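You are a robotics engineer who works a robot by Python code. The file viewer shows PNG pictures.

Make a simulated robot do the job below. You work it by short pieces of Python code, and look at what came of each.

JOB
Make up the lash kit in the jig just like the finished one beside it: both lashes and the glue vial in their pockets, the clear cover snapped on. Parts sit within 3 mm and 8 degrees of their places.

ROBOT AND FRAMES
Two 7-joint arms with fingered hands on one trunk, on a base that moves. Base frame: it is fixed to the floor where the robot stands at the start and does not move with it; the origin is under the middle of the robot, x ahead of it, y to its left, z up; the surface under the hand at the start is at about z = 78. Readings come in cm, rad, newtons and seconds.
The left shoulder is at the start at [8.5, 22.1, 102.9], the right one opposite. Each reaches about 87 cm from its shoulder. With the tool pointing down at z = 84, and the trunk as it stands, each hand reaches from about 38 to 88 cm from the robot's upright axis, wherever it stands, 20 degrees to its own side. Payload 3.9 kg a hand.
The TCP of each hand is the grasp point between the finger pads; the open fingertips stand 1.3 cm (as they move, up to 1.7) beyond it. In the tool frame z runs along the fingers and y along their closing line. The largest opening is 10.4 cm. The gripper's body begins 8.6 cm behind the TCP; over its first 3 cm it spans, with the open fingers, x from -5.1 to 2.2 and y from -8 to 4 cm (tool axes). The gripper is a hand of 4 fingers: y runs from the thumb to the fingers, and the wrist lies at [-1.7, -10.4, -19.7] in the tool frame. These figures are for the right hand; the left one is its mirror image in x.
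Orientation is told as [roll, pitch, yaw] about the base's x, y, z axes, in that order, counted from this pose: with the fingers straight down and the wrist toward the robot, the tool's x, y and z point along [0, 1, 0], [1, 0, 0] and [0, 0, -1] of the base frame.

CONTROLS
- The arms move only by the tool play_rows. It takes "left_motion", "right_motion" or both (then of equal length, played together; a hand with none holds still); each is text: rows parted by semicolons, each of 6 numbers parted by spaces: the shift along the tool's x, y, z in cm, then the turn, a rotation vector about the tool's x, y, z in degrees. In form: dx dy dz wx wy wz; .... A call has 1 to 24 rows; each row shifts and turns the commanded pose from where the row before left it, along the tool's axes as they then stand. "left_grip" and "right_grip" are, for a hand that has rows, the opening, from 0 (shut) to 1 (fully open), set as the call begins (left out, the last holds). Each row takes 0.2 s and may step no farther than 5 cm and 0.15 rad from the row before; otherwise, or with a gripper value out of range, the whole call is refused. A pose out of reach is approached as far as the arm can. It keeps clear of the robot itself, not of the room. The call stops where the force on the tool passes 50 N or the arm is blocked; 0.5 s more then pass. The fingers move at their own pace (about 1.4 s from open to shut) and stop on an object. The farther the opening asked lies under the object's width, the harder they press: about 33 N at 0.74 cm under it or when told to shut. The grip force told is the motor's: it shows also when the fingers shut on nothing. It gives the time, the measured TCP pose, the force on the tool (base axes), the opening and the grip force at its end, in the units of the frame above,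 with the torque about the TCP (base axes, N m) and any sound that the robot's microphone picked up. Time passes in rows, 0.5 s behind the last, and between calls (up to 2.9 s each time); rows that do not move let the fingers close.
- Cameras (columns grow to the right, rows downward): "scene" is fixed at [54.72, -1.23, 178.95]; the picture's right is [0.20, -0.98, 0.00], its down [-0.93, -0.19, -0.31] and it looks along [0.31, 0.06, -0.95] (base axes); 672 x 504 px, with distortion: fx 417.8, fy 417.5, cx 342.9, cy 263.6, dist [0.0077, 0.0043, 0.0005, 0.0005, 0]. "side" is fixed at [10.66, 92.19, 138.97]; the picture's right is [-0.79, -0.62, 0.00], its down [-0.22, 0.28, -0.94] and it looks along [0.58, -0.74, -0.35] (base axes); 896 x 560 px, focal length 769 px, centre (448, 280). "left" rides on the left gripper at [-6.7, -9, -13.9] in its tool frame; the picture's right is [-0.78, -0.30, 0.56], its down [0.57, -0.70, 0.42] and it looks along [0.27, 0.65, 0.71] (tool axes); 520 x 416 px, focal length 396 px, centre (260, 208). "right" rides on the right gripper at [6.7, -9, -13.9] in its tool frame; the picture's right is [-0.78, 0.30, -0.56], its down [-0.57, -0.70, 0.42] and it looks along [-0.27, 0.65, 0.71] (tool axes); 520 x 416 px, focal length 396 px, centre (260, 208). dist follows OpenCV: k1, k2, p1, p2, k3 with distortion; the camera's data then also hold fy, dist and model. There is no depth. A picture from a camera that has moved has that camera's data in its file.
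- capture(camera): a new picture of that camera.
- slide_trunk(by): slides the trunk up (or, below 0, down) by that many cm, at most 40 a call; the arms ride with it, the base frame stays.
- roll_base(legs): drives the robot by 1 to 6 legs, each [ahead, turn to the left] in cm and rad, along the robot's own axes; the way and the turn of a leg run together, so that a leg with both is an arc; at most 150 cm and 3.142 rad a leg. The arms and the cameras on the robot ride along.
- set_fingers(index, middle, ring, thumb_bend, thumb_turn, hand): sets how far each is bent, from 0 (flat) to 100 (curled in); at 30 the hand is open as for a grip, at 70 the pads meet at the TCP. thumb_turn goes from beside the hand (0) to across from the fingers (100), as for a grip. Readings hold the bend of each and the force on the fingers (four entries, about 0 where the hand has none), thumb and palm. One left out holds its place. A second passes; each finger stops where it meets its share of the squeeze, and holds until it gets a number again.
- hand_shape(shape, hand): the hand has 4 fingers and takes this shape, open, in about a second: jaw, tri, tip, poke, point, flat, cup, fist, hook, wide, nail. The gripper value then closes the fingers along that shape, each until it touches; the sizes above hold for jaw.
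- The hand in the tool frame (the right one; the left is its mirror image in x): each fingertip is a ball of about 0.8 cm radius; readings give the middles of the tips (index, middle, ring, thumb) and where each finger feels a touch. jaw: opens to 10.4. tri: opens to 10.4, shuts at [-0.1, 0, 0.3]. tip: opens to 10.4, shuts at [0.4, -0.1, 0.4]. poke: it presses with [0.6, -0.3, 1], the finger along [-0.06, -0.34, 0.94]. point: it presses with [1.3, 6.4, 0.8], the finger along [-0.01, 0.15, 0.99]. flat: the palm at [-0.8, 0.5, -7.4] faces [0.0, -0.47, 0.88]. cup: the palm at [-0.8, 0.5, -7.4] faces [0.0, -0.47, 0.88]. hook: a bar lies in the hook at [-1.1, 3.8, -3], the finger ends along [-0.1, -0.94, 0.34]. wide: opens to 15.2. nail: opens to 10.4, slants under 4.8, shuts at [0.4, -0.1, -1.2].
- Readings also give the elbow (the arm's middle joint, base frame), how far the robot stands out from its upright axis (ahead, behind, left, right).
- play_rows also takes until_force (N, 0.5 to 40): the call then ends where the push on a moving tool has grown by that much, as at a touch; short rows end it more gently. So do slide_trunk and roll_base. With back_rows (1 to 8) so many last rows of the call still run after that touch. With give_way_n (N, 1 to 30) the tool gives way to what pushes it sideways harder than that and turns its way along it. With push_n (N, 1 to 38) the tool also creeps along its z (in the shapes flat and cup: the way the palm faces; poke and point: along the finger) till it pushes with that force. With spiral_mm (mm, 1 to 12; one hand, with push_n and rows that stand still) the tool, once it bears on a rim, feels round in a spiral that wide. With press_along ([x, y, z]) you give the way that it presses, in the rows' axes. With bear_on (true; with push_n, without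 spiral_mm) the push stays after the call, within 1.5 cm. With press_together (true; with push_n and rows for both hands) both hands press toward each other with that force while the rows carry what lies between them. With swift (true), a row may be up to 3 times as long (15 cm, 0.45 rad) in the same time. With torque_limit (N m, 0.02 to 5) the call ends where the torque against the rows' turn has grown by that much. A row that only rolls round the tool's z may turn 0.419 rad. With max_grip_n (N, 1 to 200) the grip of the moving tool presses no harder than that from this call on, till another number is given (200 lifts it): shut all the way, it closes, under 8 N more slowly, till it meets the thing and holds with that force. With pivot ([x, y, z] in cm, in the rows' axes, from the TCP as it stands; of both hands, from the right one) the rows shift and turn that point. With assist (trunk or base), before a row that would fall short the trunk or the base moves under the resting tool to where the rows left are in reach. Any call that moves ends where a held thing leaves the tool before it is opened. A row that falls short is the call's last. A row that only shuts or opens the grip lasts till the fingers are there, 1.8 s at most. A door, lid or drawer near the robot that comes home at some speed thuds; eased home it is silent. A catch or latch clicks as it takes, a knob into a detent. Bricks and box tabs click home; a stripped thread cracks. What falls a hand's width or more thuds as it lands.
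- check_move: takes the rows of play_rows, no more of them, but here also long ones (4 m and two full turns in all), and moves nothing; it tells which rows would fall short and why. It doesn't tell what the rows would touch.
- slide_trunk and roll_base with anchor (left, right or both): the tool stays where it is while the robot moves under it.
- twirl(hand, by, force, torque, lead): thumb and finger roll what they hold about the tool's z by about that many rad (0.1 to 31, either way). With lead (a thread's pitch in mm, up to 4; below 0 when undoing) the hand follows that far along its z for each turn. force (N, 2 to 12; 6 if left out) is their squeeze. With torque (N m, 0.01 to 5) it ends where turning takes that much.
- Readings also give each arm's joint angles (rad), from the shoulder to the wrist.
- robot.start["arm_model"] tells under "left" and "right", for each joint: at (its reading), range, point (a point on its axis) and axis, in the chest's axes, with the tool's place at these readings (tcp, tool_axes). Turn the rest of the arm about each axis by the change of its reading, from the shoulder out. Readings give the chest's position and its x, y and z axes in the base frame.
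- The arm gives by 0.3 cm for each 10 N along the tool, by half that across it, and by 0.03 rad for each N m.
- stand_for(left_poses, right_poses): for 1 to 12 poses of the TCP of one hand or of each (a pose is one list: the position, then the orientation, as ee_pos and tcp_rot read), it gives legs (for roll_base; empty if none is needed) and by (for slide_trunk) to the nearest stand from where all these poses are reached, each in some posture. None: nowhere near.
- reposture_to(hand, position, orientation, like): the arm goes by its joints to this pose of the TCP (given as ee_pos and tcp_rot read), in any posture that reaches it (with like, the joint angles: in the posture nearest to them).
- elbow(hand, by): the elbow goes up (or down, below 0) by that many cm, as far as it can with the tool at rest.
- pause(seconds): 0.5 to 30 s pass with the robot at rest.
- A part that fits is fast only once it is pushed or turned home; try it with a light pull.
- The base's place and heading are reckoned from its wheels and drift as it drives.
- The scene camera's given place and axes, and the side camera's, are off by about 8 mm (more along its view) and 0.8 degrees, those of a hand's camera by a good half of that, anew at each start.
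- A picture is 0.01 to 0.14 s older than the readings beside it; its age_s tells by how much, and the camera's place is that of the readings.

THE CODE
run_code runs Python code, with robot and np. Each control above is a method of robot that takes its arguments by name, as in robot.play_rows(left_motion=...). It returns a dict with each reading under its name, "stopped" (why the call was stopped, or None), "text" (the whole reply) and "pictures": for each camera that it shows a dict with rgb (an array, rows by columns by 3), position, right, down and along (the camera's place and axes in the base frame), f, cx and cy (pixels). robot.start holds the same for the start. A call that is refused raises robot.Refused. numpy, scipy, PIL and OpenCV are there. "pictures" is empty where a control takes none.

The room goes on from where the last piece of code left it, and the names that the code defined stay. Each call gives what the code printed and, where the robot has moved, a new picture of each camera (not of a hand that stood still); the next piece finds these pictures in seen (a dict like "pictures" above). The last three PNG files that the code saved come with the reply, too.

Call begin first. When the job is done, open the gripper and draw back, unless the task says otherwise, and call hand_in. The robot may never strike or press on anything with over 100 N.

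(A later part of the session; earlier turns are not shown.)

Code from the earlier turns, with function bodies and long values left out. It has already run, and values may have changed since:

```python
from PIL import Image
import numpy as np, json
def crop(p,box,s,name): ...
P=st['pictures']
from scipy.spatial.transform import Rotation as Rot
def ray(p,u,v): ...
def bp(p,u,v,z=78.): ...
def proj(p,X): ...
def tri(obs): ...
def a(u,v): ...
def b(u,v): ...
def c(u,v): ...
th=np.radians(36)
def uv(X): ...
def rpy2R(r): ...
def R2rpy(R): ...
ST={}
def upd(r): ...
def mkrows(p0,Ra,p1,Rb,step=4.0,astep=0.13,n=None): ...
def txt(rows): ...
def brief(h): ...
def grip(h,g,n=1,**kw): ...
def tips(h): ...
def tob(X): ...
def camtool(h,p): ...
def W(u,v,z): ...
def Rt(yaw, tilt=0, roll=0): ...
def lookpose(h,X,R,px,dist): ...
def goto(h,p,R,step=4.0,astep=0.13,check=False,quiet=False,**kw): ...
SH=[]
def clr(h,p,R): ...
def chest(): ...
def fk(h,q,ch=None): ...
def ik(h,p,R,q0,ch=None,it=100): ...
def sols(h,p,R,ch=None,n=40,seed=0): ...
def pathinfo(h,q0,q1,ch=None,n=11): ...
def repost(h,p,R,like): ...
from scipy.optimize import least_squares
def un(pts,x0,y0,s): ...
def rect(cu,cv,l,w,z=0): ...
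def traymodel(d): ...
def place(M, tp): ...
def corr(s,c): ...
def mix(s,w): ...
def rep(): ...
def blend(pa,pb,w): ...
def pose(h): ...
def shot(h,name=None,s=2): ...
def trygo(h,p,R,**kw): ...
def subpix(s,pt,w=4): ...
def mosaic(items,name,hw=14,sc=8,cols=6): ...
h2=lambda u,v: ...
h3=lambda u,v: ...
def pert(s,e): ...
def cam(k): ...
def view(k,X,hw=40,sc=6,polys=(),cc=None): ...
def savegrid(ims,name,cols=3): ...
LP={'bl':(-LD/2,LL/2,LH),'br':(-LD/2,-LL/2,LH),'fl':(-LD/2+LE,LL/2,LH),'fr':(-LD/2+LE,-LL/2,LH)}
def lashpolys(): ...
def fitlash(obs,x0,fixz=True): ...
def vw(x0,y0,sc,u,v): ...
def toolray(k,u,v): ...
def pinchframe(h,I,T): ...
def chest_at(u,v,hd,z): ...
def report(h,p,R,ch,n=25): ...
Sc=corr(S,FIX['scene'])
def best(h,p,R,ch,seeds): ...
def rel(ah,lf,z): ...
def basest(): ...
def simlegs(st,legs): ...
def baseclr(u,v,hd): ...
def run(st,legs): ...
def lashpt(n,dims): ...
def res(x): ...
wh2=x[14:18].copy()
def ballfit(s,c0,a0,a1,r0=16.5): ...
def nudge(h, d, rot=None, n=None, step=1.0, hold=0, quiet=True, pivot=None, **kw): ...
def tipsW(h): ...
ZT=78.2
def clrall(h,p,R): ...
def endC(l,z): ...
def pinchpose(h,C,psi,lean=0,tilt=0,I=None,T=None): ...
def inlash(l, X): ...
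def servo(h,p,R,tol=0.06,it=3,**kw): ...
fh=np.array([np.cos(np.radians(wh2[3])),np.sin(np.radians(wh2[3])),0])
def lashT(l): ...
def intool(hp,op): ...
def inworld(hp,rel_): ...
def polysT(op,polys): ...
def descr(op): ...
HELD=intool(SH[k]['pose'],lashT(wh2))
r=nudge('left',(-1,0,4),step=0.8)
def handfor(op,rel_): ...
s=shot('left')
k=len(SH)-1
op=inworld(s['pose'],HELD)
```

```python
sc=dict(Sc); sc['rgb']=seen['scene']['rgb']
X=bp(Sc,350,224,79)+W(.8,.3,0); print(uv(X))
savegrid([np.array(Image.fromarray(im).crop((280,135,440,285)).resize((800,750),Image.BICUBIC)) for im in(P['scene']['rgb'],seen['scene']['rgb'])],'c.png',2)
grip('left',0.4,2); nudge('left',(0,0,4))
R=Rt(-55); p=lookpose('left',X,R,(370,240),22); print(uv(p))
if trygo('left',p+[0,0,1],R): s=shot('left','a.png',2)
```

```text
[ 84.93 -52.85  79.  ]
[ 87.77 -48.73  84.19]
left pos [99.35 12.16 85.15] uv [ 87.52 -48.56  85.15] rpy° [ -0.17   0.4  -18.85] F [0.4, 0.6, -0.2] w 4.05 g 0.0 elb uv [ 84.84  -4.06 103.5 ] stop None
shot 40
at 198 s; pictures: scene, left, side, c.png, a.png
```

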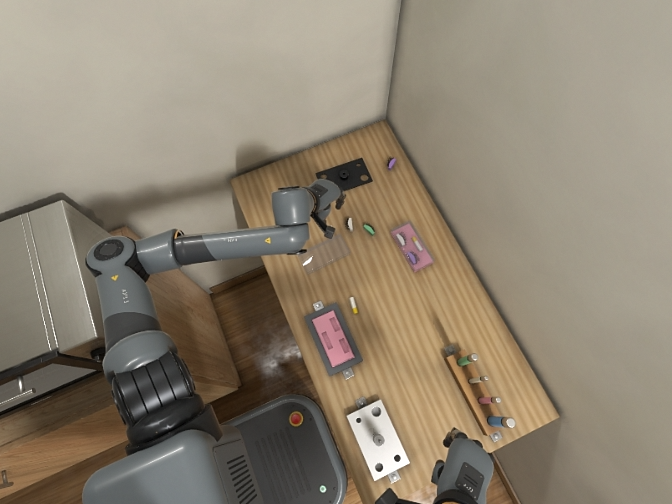

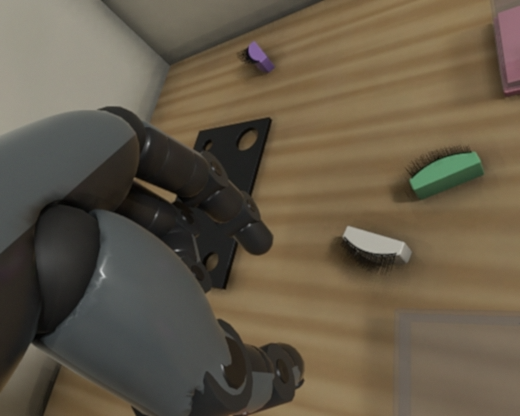

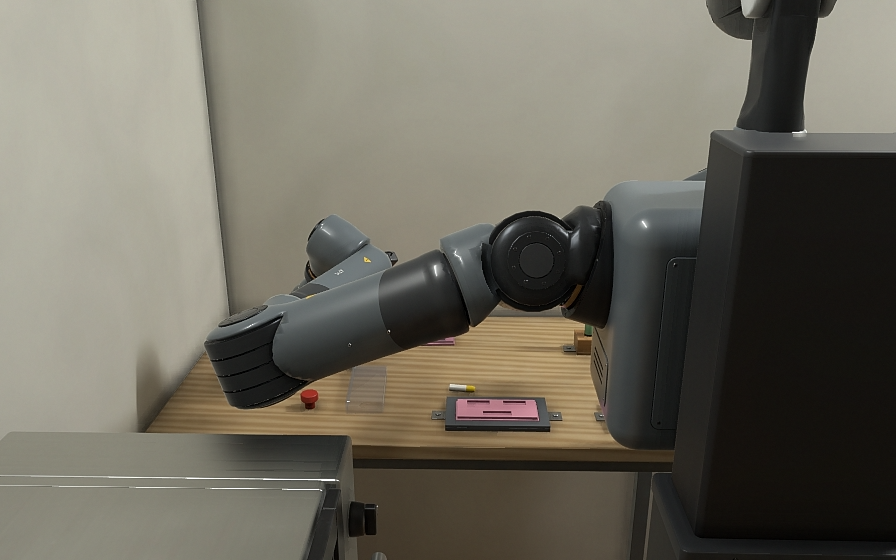

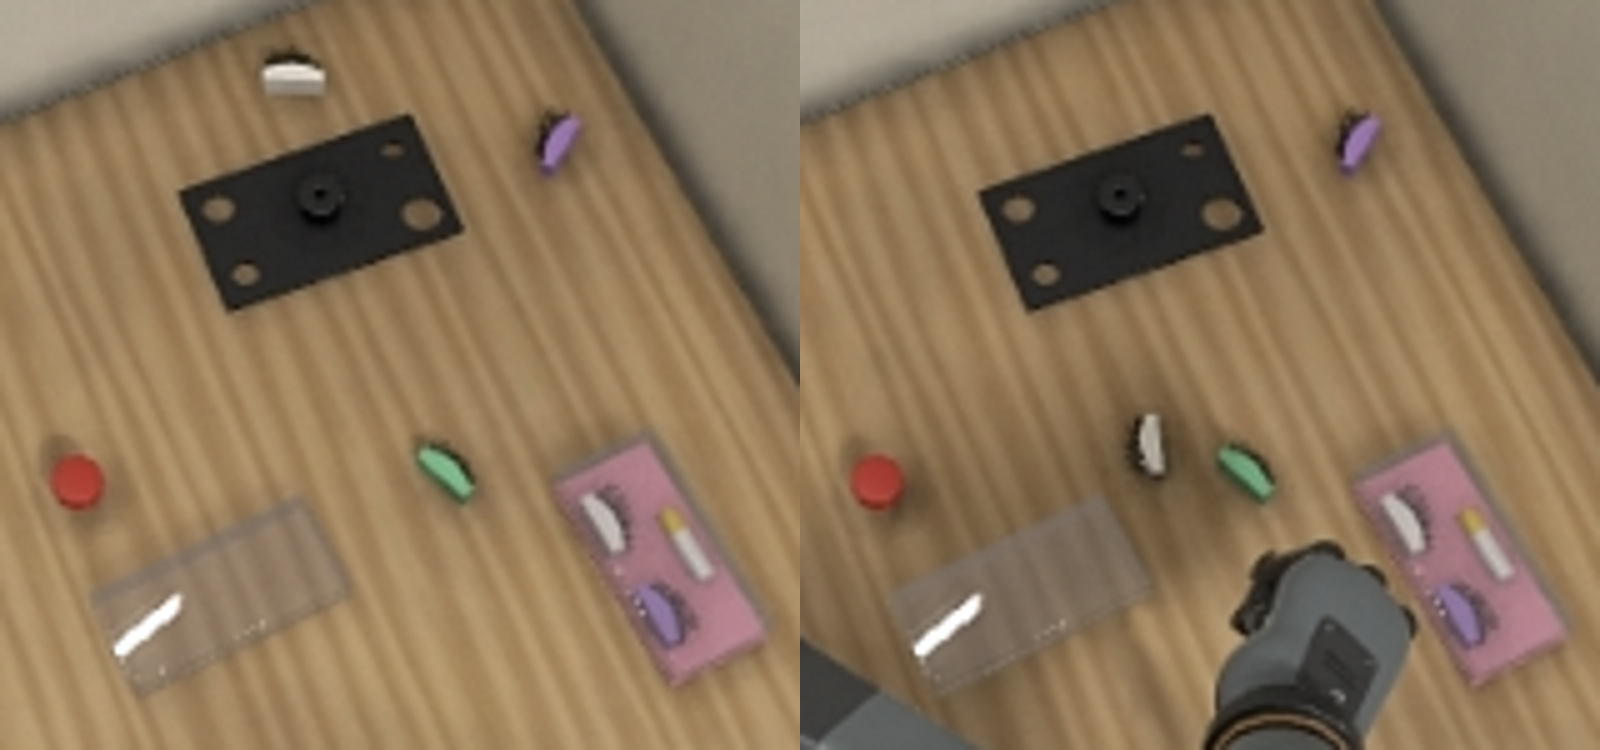

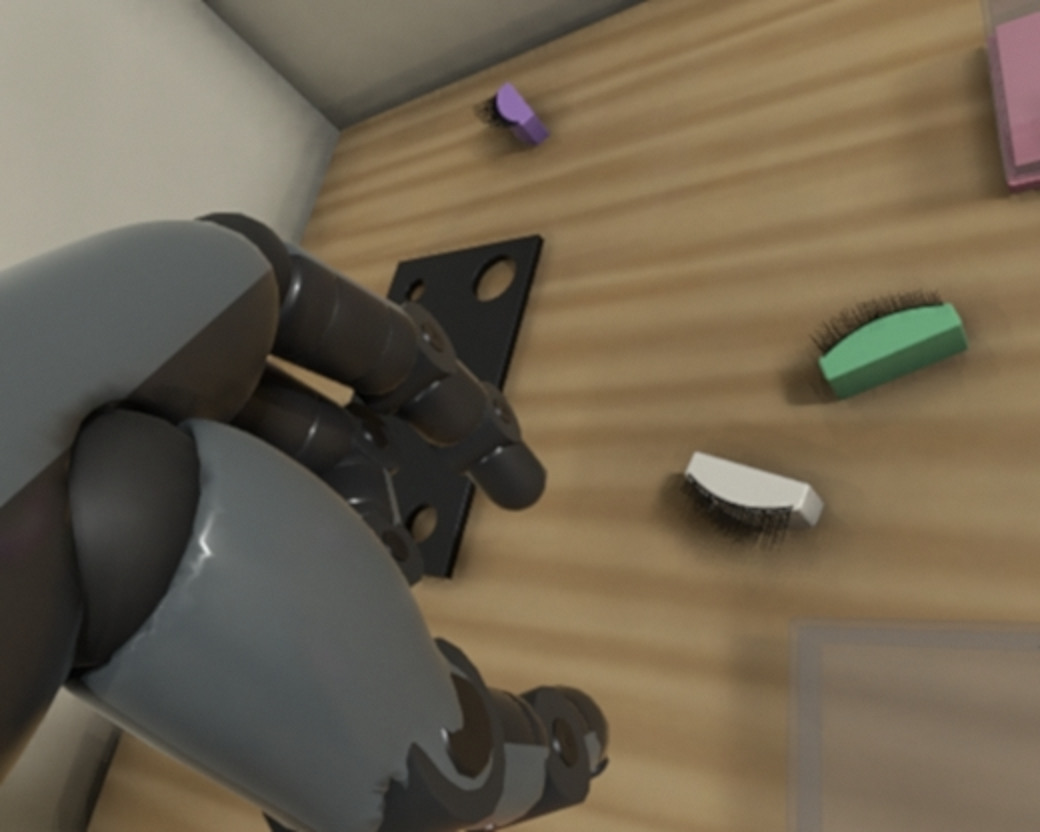

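```python
r=upd(robot.slide_trunk(by=5)); brief('left'); print(ST['chest position'])
upd(robot.hand_shape(shape='tri',hand='left')); grip('left',0.25,2); tips('left')
R=Rt(-105); p=lookpose('left',X,R,(350,270),22); print(uv(p))
if trygo('left',p+[0,0,0.5],R): s=shot('left')
k=len(SH)-1; print(ST['left_joint angles'])
savegrid([view(kk,X+W(.2,0,0),48,8) for kk in(40,k)],'a.png',2)
```

```text
left pos [99.34 12.27 90.08] uv [ 87.58 -48.46  90.08] rpy° [ -0.11   0.4  -18.74] F [-0.2, 0.3, -0.3] w 4.05 g 0.1 elb uv [ 84.97  -4.18 108.92] stop None
[29.6, 19.4, 117.87]
left tri w 2.66 bend [60.0, 60.0, 95.0, 60.0, 100.0] tips [[-0.94, 2.21, 0.48], [1.17, 2.1, 0.27], [3.02, -0.67, -5.42], [0.06, -2.23, 0.28]] ff [0.0, 0.1, 0.0, 0.0, 0.0, 0.0] g 0.0
[ 88.01 -52.67  84.34]
left pos [102.09   9.12  84.73] uv [ 87.95 -52.63  84.73] rpy° [  0.17   0.11 -69.16] F [-0.6, -0.4, 0.1] w 2.71 g 0.0 elb uv [ 85.52  -8.63 109.85] stop None
shot 41
[-0.148, 1.304, 0.002, 1.691, 1.445, -0.834, -0.26]
view 40 323 202 8
view 41 306 234 8
at 205 s; pictures: scene, right, left, side, a.png
```

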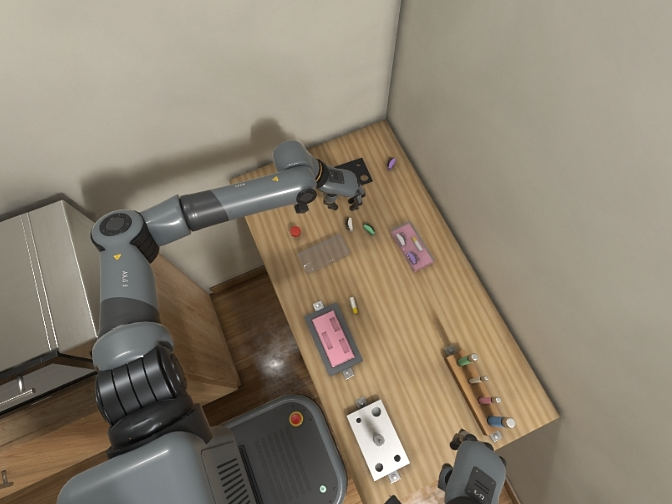

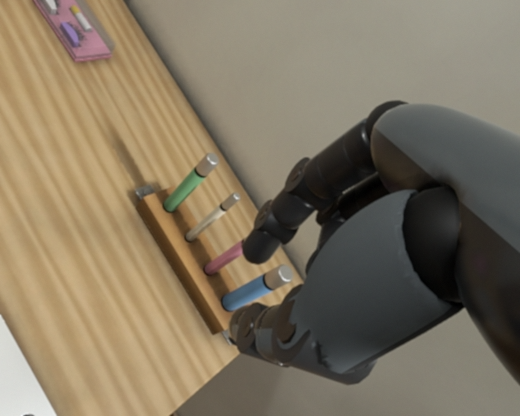

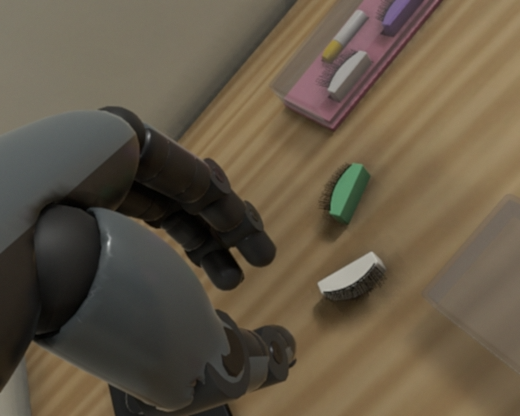

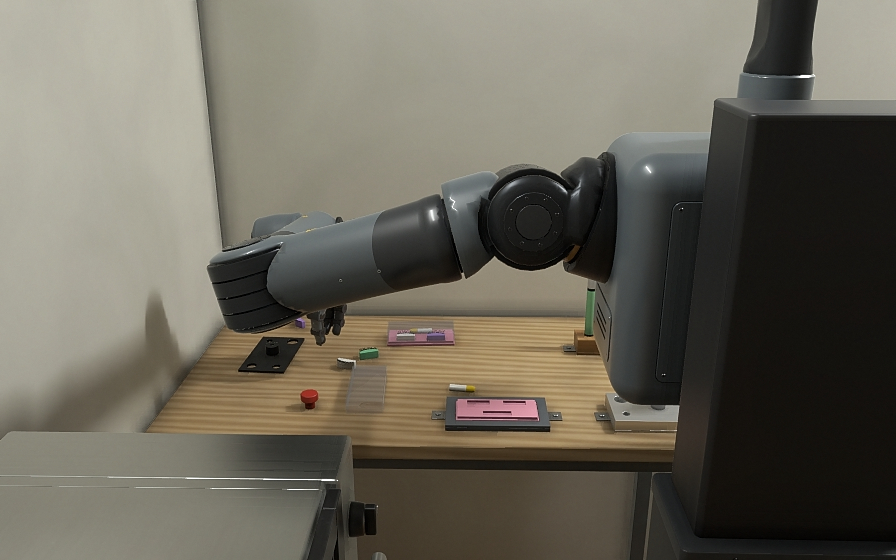

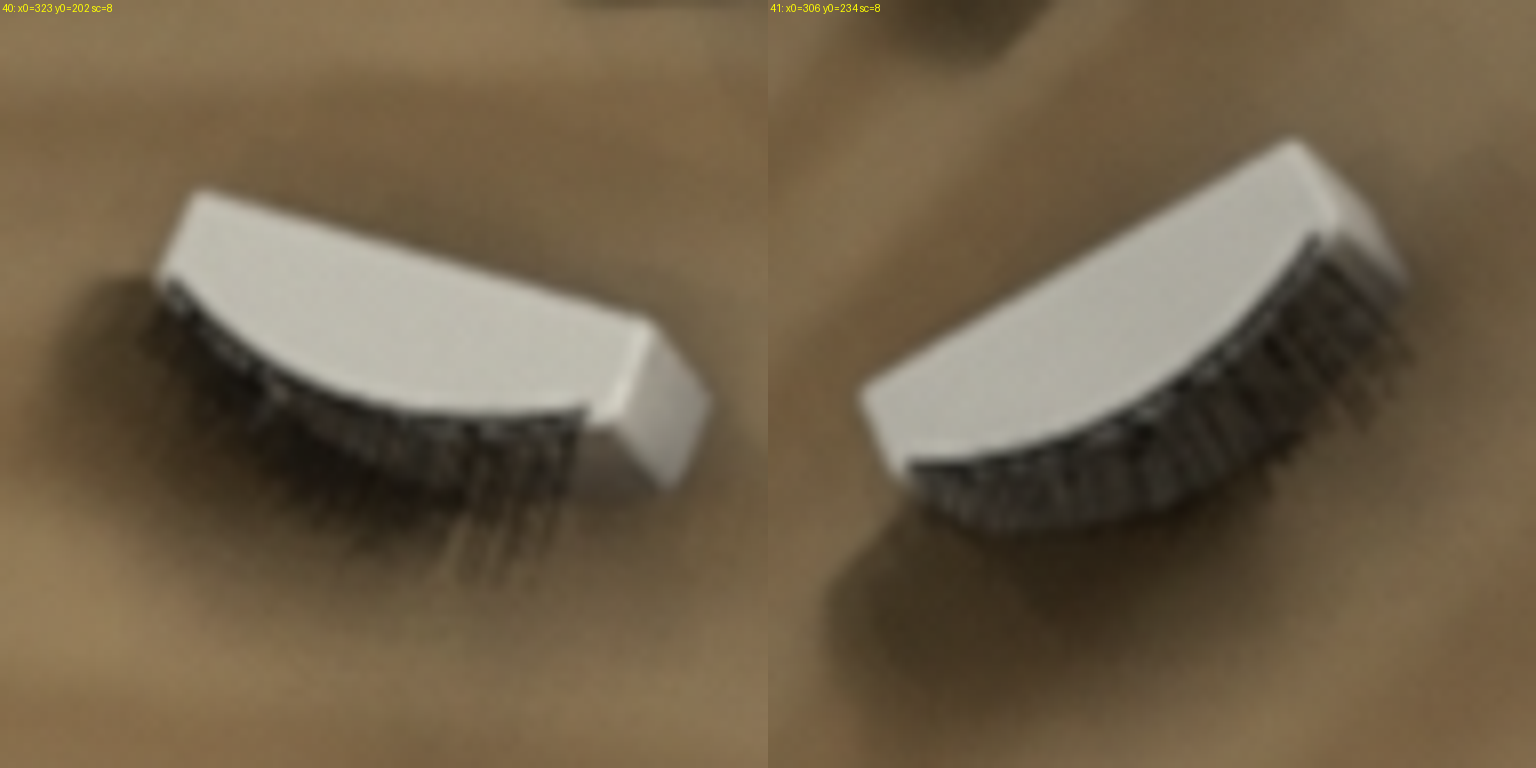

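```python
def v8(x0,y0,sc,u,v): return np.array([x0+u/sc-.5,y0+v/sc-.5])
A=lambda u,v:v8(323,202,8,u,v); Bq=lambda u,v:v8(306,234,8,u-768,v)
wh3=fitlash([(40,'br',A(200,187)),(40,'fr',A(155,275)),(40,'bl',A(652,320)),(40,'fl',A(612,425)),(40,'bl0',A(714,402)),(40,'fl0',A(672,492)),
(41,'br',Bq(858,396)),(41,'fr',Bq(897,475)),(41,'bl',Bq(1295,134)),(41,'fl',Bq(1340,228)),(41,'fl0',Bq(1412,280))],[85,-53,ZT,70],fixz=False)
savegrid([view(kk,X+W(.2,0,0),48,8,[place(P_,wh3) for P_ in lashpolys()]) for kk in(40,41)],'a.png',2)
crop(SH[39],(260,0,450,200),6,'b.png')
crop(SH[0],(10,165,175,350),6,'c.png')
```

```text
lash [ 85.08 -53.13  78.18  71.82] rms 0.653475663783638
view 40 323 202 8
view 41 306 234 8
at 205 s; pictures: a.png, b.png, c.png
```

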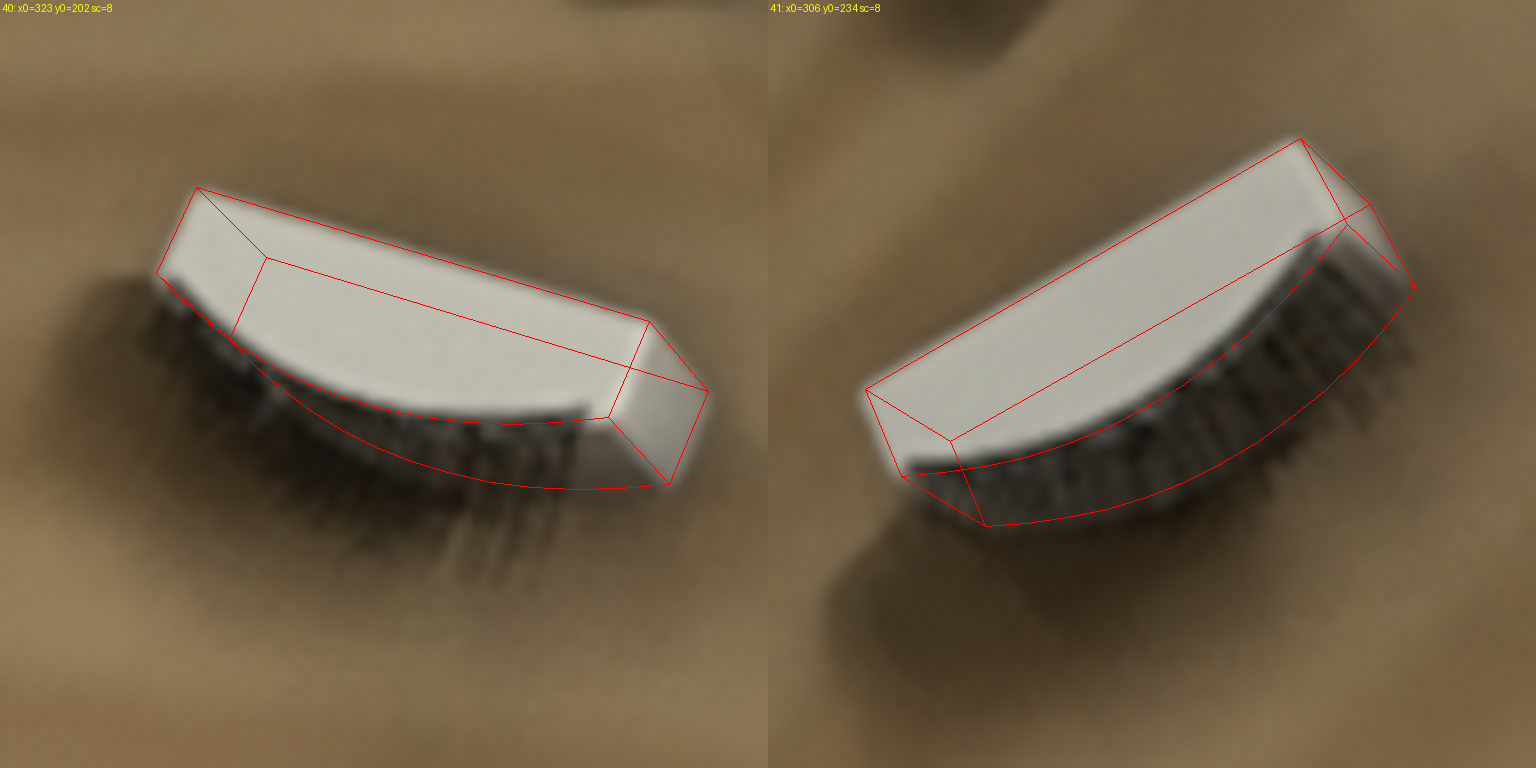

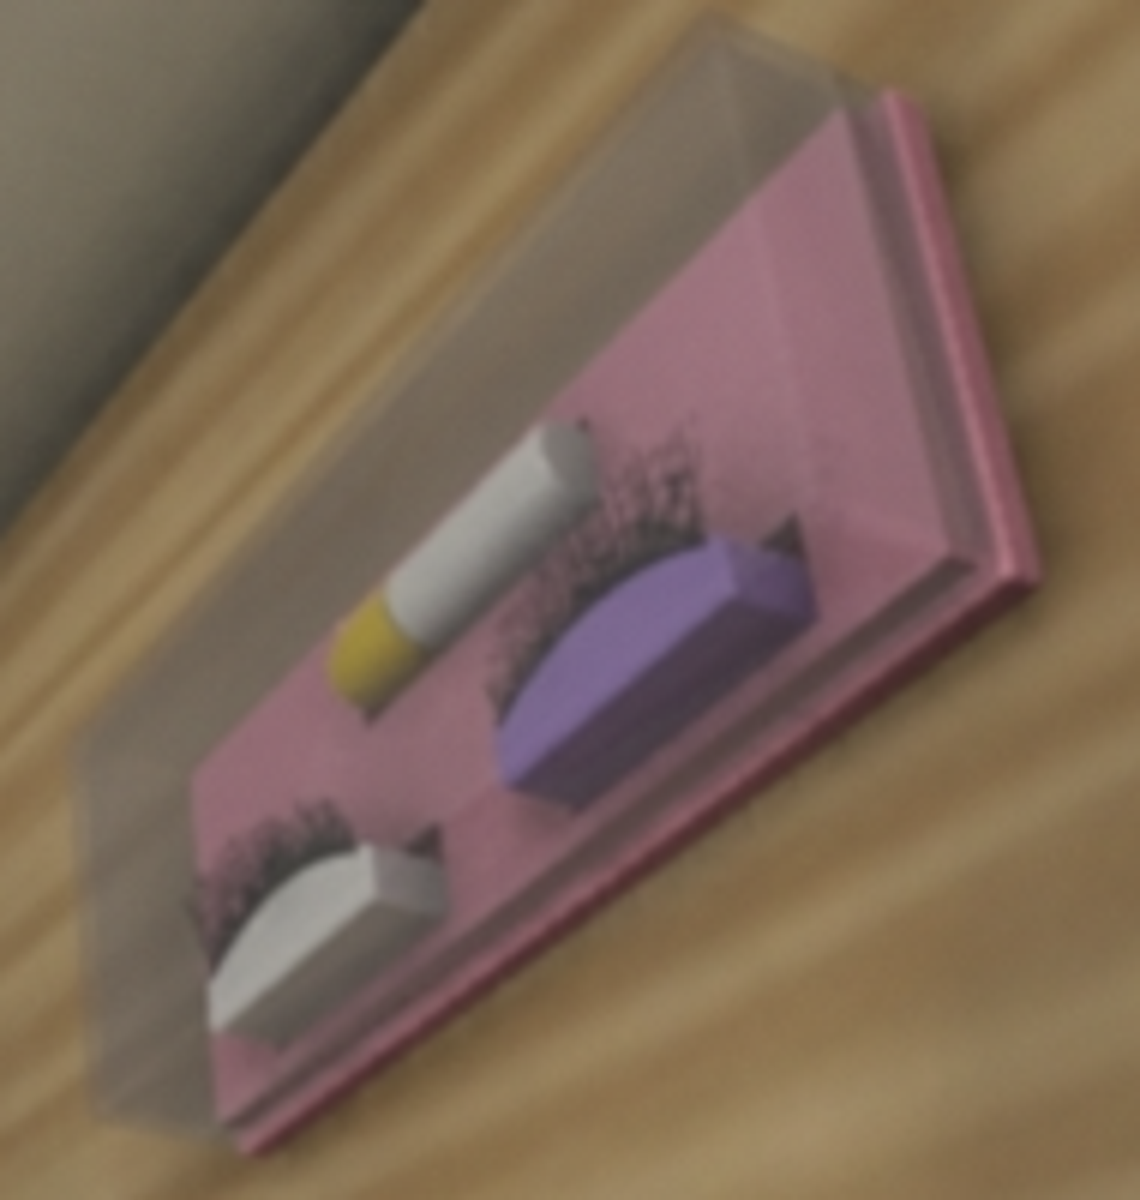

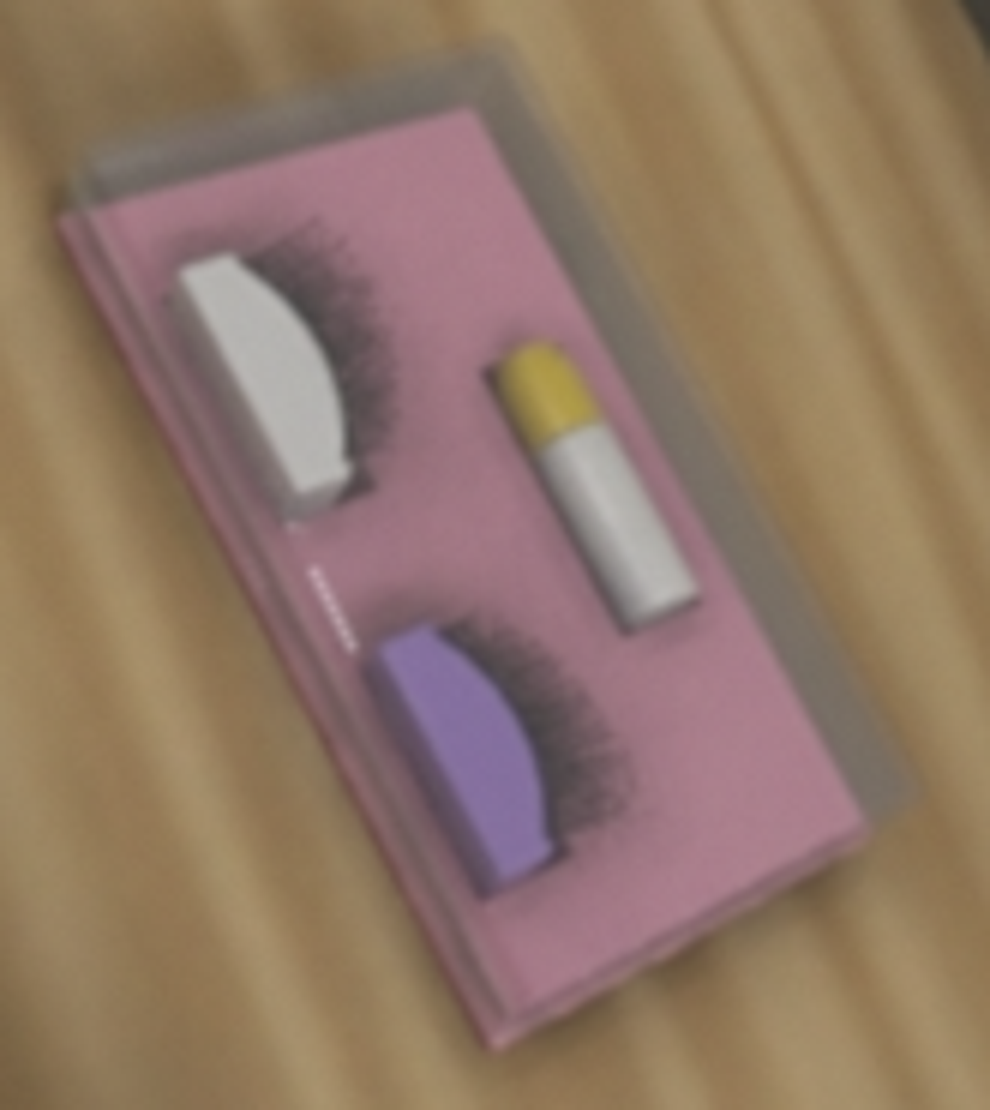

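```python
Q=lambda u,v:v8(260,0,6,u,v); c39=cam(39)
ob=np.array([Q(222,1125),Q(192,785),Q(840,110),Q(948,553)])
f=least_squares(lambda x:(proj(c39,place(rect(0,0,12.02,5.33),x))-ob).ravel(),[72,-65,79,0]); KIT=f.x; print(KIT,f.fun)
def vert(cc,ptop,pbase,zbase):
    Xb=bp(cc,*pbase,zbase); f=least_squares(lambda h:proj(cc,Xb+[0,0,h[0]])[0]-ptop,[.5]); return f.x[0],f.fun,inlash(KIT,uv(Xb))
print('purple out',vert(c39,Q(738,598),Q(815,618),KIT[2]))
print('white out',vert(c39,Q(378,903),Q(445,915),KIT[2]))
print('step',vert(c39,Q(975,565),Q(948,553),KIT[2]))
print('flange',vert(c39,Q(1005,577),Q(1041,582),ZT))
print('cover',vert(c39,Q(712,12),Q(885,92),ZT+.4))
```

```text
[ 72.75 -65.28  79.01   4.11] [ 0.14  0.75  0.45 -0.66 -0.26 -0.14 -0.14  0.04]
purple out (np.float64(0.9051423511611884), array([ 0.36, -1.04]), array([-4.52,  2.27,  0.  ]))
white out (np.float64(0.889624762561872), array([ 0.21, -0.83]), array([1.18, 2.22, 0.  ]))
step (np.float64(-0.3310027973662193), array([ 0.1 , -0.26]), array([-6.02,  2.67,  0.  ]))
flange (np.float64(0.40199704403477754), array([ 0.48, -1.26]), array([-6.25,  2.88, -0.81]))
cover (np.float64(2.142625341203243), array([ 0.23, -0.48]), array([-6.24, -2.85, -0.41]))
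at 205 s; pictures: none, as the robot has not moved
```

```python
TRI=dict(I=(-0.05,1.38,0.40),T=(-0.05,-1.42,0.28))
def cenC(l,z): return W(l[0],l[1],z)
wh3[2]=ZT
grip('left',0.22,2); tips('left')
p,R=pinchpose('left',cenC(wh3,ZT+1.03),wh3[3]-180,**TRI)
trygo('left',p+[0,0,3],R)
servo('left',p+[0,0,1.6],R); print(inlash(wh3,tipsW('left')[[0,1,3]]))
r=nudge('left',(0,0,-1.55),step=0.2,hold=1,until_force=3); print(r['stopped']); tips('left'); print(inlash(wh3,tipsW('left')[[0,1,3]]))
s=shot('left'); k=len(SH)-1
savegrid([view(k,cenC(wh3,79),90,5,[place(P_,wh3) for P_ in lashpolys()])],'a.png',1)
```

```text
left tri w 2.44 bend [61.0, 61.0, 95.0, 60.0, 100.0] tips [[-0.81, 1.98, 0.39], [1.17, 2.0, 0.3], [3.02, -0.67, -5.42], [0.04, -1.99, 0.26]] ff [0.0, 0.0, 0.0, 0.0, 0.0, 0.0] g 0.0
left pos [99.93  6.95 82.57] uv [ 84.93 -53.11  82.57] rpy° [ -0.17  -2.18 -71.91] F [0.6, 0.1, 0.5] w 2.42 g 0.1 elb uv [ 84.87  -8.71 108.31] stop None
[[-1.95  0.77  2.6 ]
 [-1.96 -1.21  2.7 ]
 [ 2.03 -0.06  2.58]]
None
left tri w 2.42 bend [61.0, 61.0, 95.0, 60.0, 100.0] tips [[-0.81, 1.98, 0.39], [1.17, 2.0, 0.3], [3.02, -0.67, -5.42], [0.04, -1.99, 0.26]] ff [0.1, 0.1, 0.1, 0.1, 0.1, 0.0] g 0.1
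[[-1.87  0.84  1.  ]
 [-1.88 -1.14  1.1 ]
 [ 2.1   0.01  0.97]]
shot 42
view 42 170 208 5
at 211 s; pictures: scene, left, side, a.png
```

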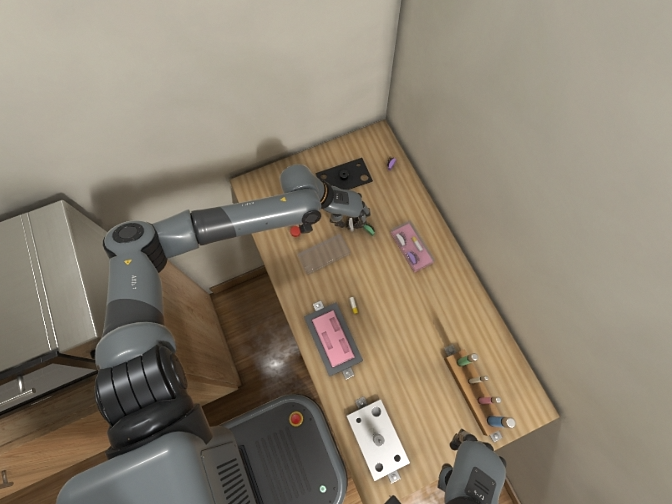

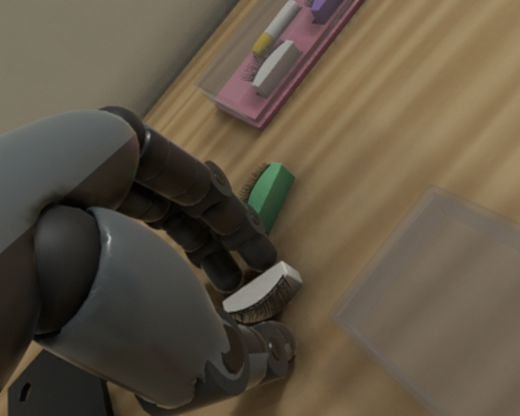

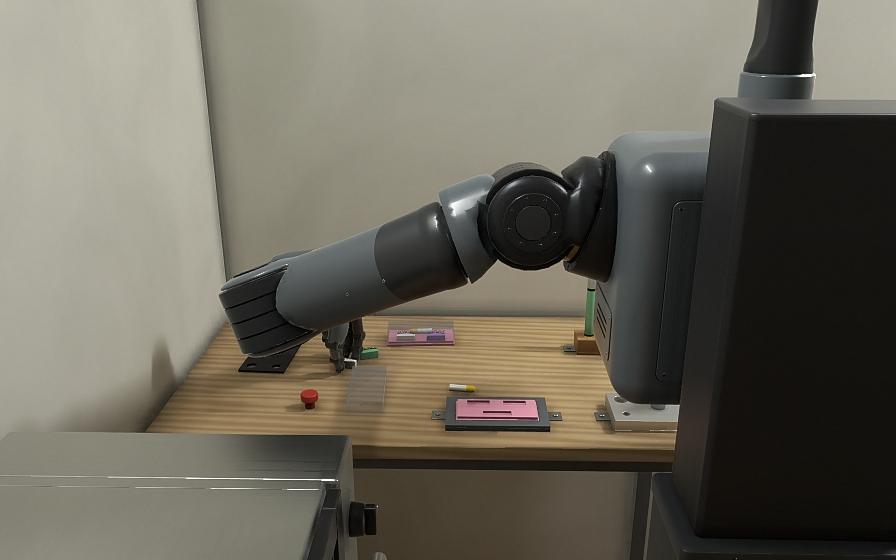

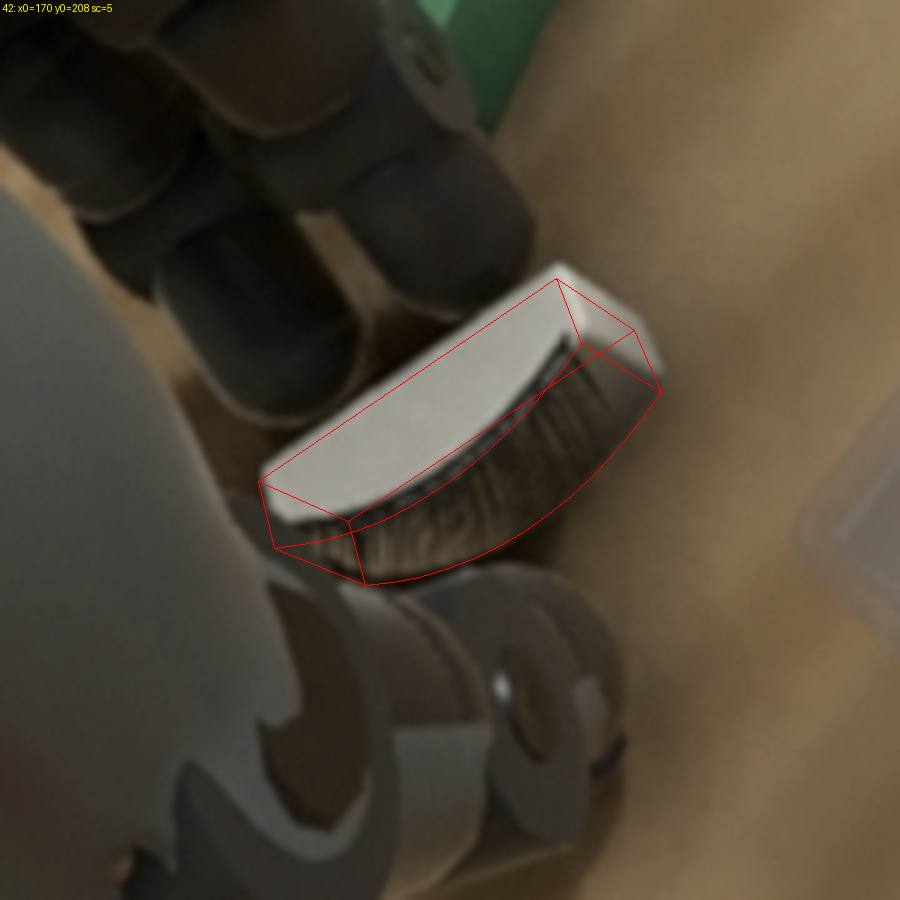

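```python
fh=np.array([np.cos(np.radians(wh3[3])),np.sin(np.radians(wh3[3])),0])
nudge('left',-0.18*fh,n=2,hold=1)
r=grip('left',0.0,3,max_grip_n=4); tips('left'); print(r['stopped'],inlash(wh3,tipsW('left')[[0,1,3]]))
ims=[]
for i in range(3):
    s=shot('left'); k=len(SH)-1; tips('left')
    ims.append(np.array(Image.fromarray(s['rgb']).crop((200,230,330,360)).resize((520,520),Image.BICUBIC)))
    if i<2: upd(robot.pause(seconds=3))
savegrid(ims,'b.png',3)
savegrid([view(k,cenC(wh3,79),70,7,[place(P_,wh3) for P_ in lashpolys()])],'a.png',1)
```

```text
left tri w 1.06 bend [68.0, 66.0, 98.0, 65.0, 100.0] tips [[-0.84, 1.09, 0.39], [1.18, 1.27, 0.4], [2.99, -0.7, -5.78], [-0.03, -1.58, 0.36]] ff [2.9, 1.5, 0.1, 0.0, 4.6, 0.0] g 4.3
None [[-1.13  0.8   0.89]
 [-1.31 -1.22  0.9 ]
 [ 1.54  0.    0.82]]
shot 43
left tri w 0.99 bend [67.0, 66.0, 100.0, 66.0, 100.0] tips [[-0.84, 1.09, 0.39], [1.18, 1.27, 0.4], [2.95, -0.63, -6.14], [-0.03, -1.58, 0.36]] ff [2.6, 2.0, 0.0, 0.0, 4.6, 0.1] g 4.2
shot 44
left tri w 0.99 bend [67.0, 66.0, 100.0, 66.0, 100.0] tips [[-0.84, 1.09, 0.39], [1.18, 1.27, 0.4], [2.95, -0.63, -6.14], [-0.03, -1.58, 0.36]] ff [2.5, 2.0, 0.0, 0.0, 4.6, 0.0] g 3.8
shot 45
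left tri w 0.92 bend [67.0, 66.0, 100.0, 66.0, 100.0] tips [[-0.77, 1.27, 0.39], [1.18, 1.27, 0.4], [2.95, -0.63, -6.14], [-0.05, -1.51, 0.32]] ff [3.1, 1.6, 0.0, 0.0, 4.8, 0.1] g 4.2
view 45 192 230 7
at 220 s; pictures: scene, left, side, b.png, a.png
```

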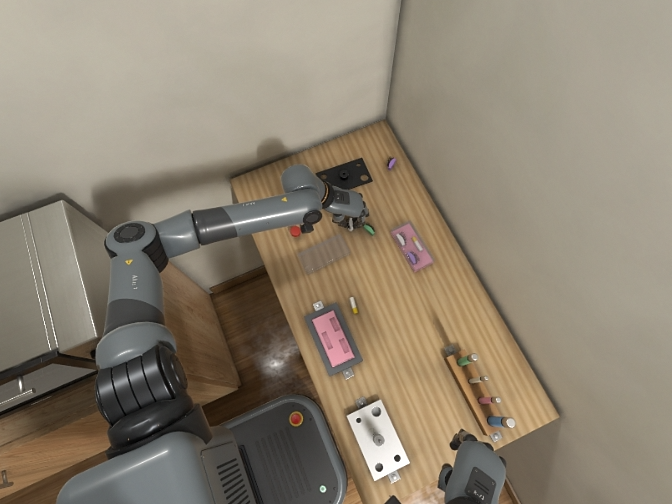

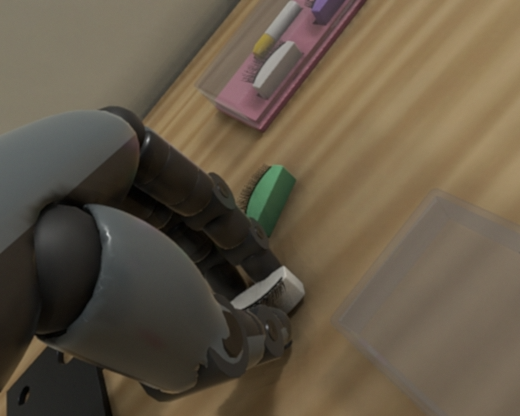

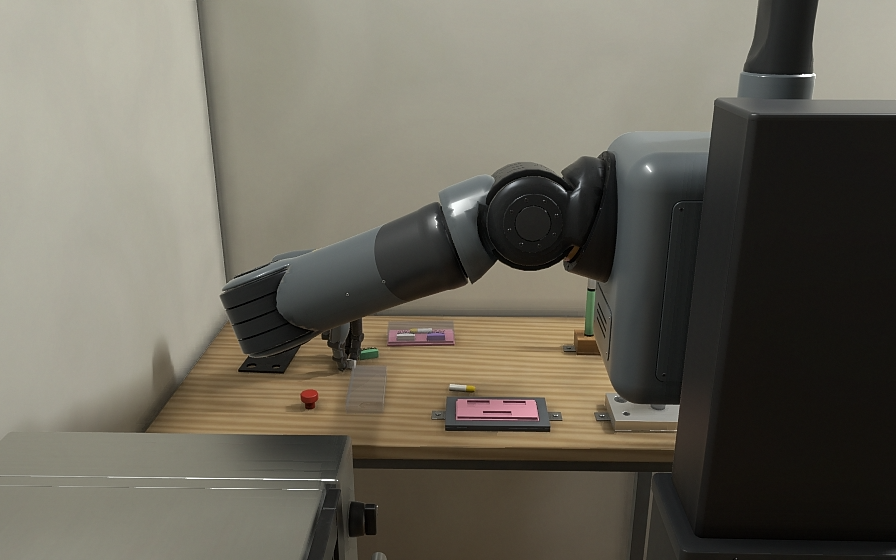

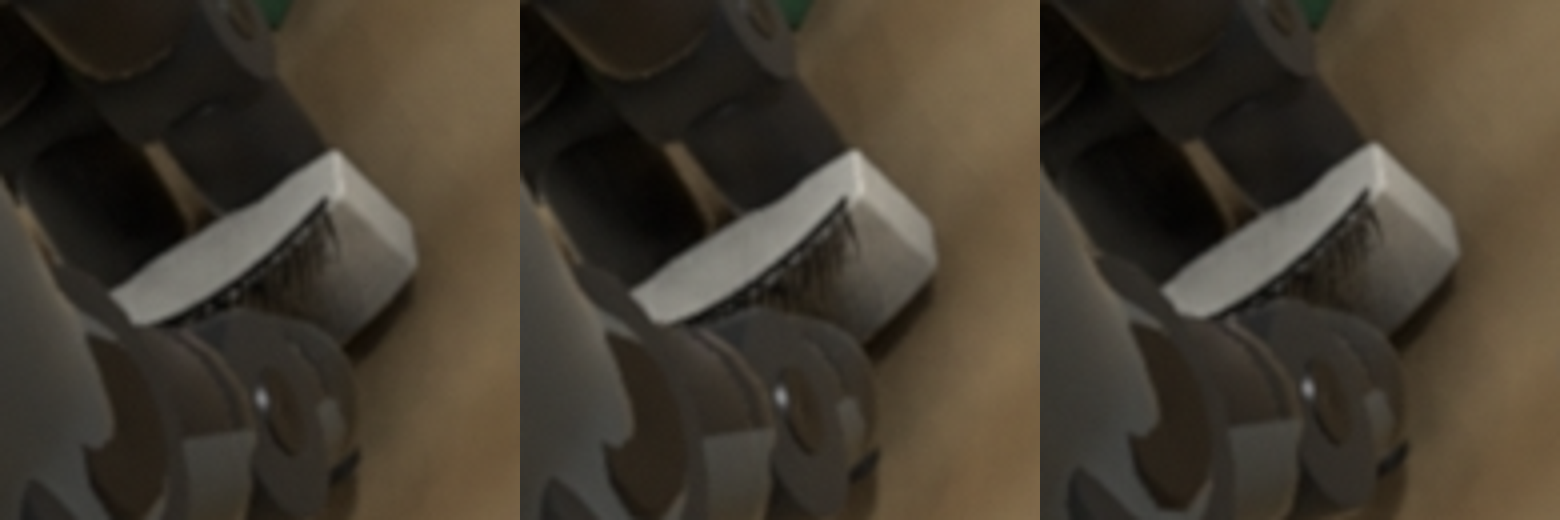

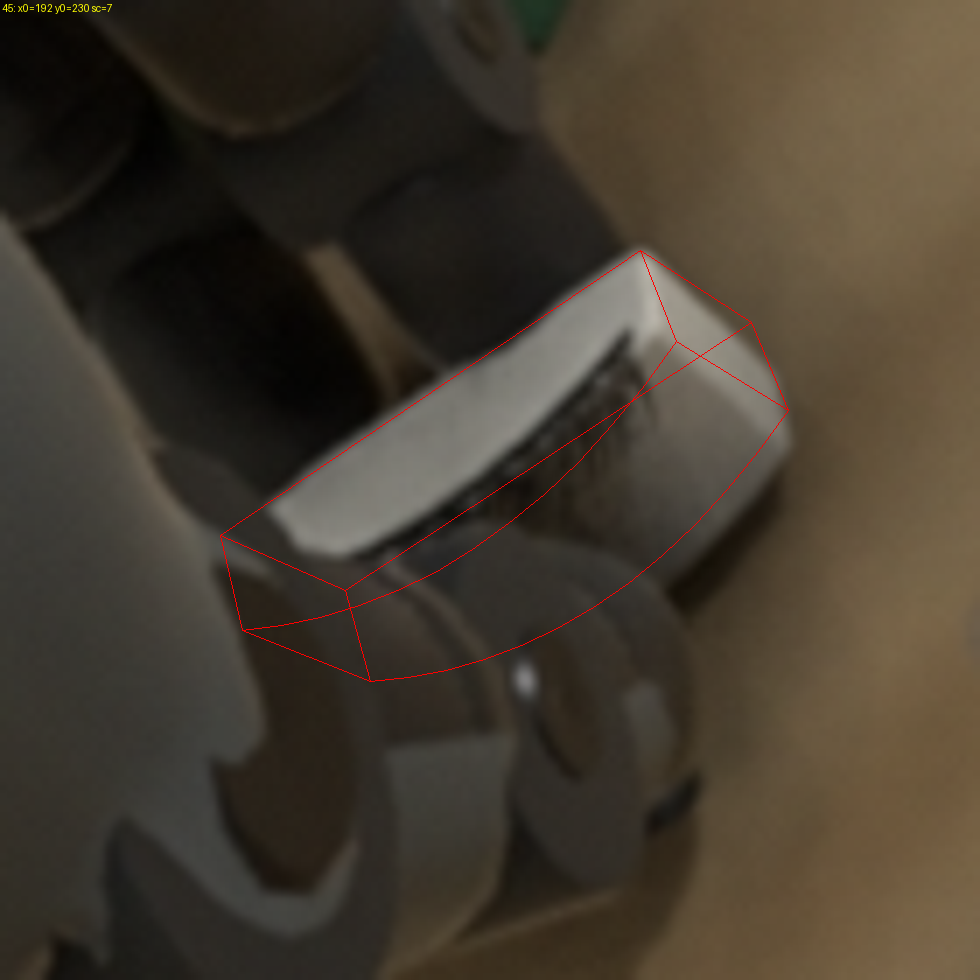

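```python
def T6(x): return W(*x[:3]),Rot.from_euler('z',th).as_matrix()@Rot.from_euler('xyz',x[3:6],degrees=True).as_matrix()
def fit6(obs,x0,sig=(.3,.3,.15,15,15,15),pts=None):
    pts=pts or LP; x0=np.array(x0,float)
    def r(x):
        op=T6(x); return np.r_[np.concatenate([(proj(cam(k),op[0]+op[1]@np.array(pts[n]))[0]-p)/.6 for k,n,p in obs]),(x-x0)/sig]
    f=least_squares(r,x0); print('fit',f.x,'sd',np.sqrt(np.diag(np.linalg.inv(f.jac.T@f.jac))),'rms',np.sqrt(np.mean(f.fun[:-6]**2))*.6); return f.x
A=lambda u,v:v8(192,230,7,u,v)
x6=fit6([(45,'bl',A(640,244)),(45,'fl',A(655,330)),(45,'bl0',A(778,378)),(45,'fl0',A(795,445)),(45,'br',A(268,508))],[*wh3[:3],0,0,wh3[3]])
v1=view(45,cenC(wh3,79),55,5,polysT(T6(x6),lashpolys()))
grip('left',0.26,3); tips('left')
s=shot('left'); k=len(SH)-1
savegrid([v1,view(k,cenC(wh3,79),55,5,[place(P_,wh3) for P_ in lashpolys()])],'a.png',2)
```

```text
fit [ 85.15 -53.02  78.02   6.3  -20.89  65.07] sd [0.03 0.08 0.11 0.96 1.37 0.91] rms 0.808668633836689
view 45 207 245 5
left tri w 2.5 bend [59.0, 60.0, 95.0, 61.0, 100.0] tips [[-0.88, 2.15, 0.36], [1.04, 2.08, 0.45], [2.95, -0.66, -5.4], [-0.01, -2.19, 0.32]] ff [0.1, 0.0, 0.1, 0.0, 0.1, 0.1] g 0.0
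shot 46
view 46 207 245 5
at 223 s; pictures: scene, left, side, a.png
```

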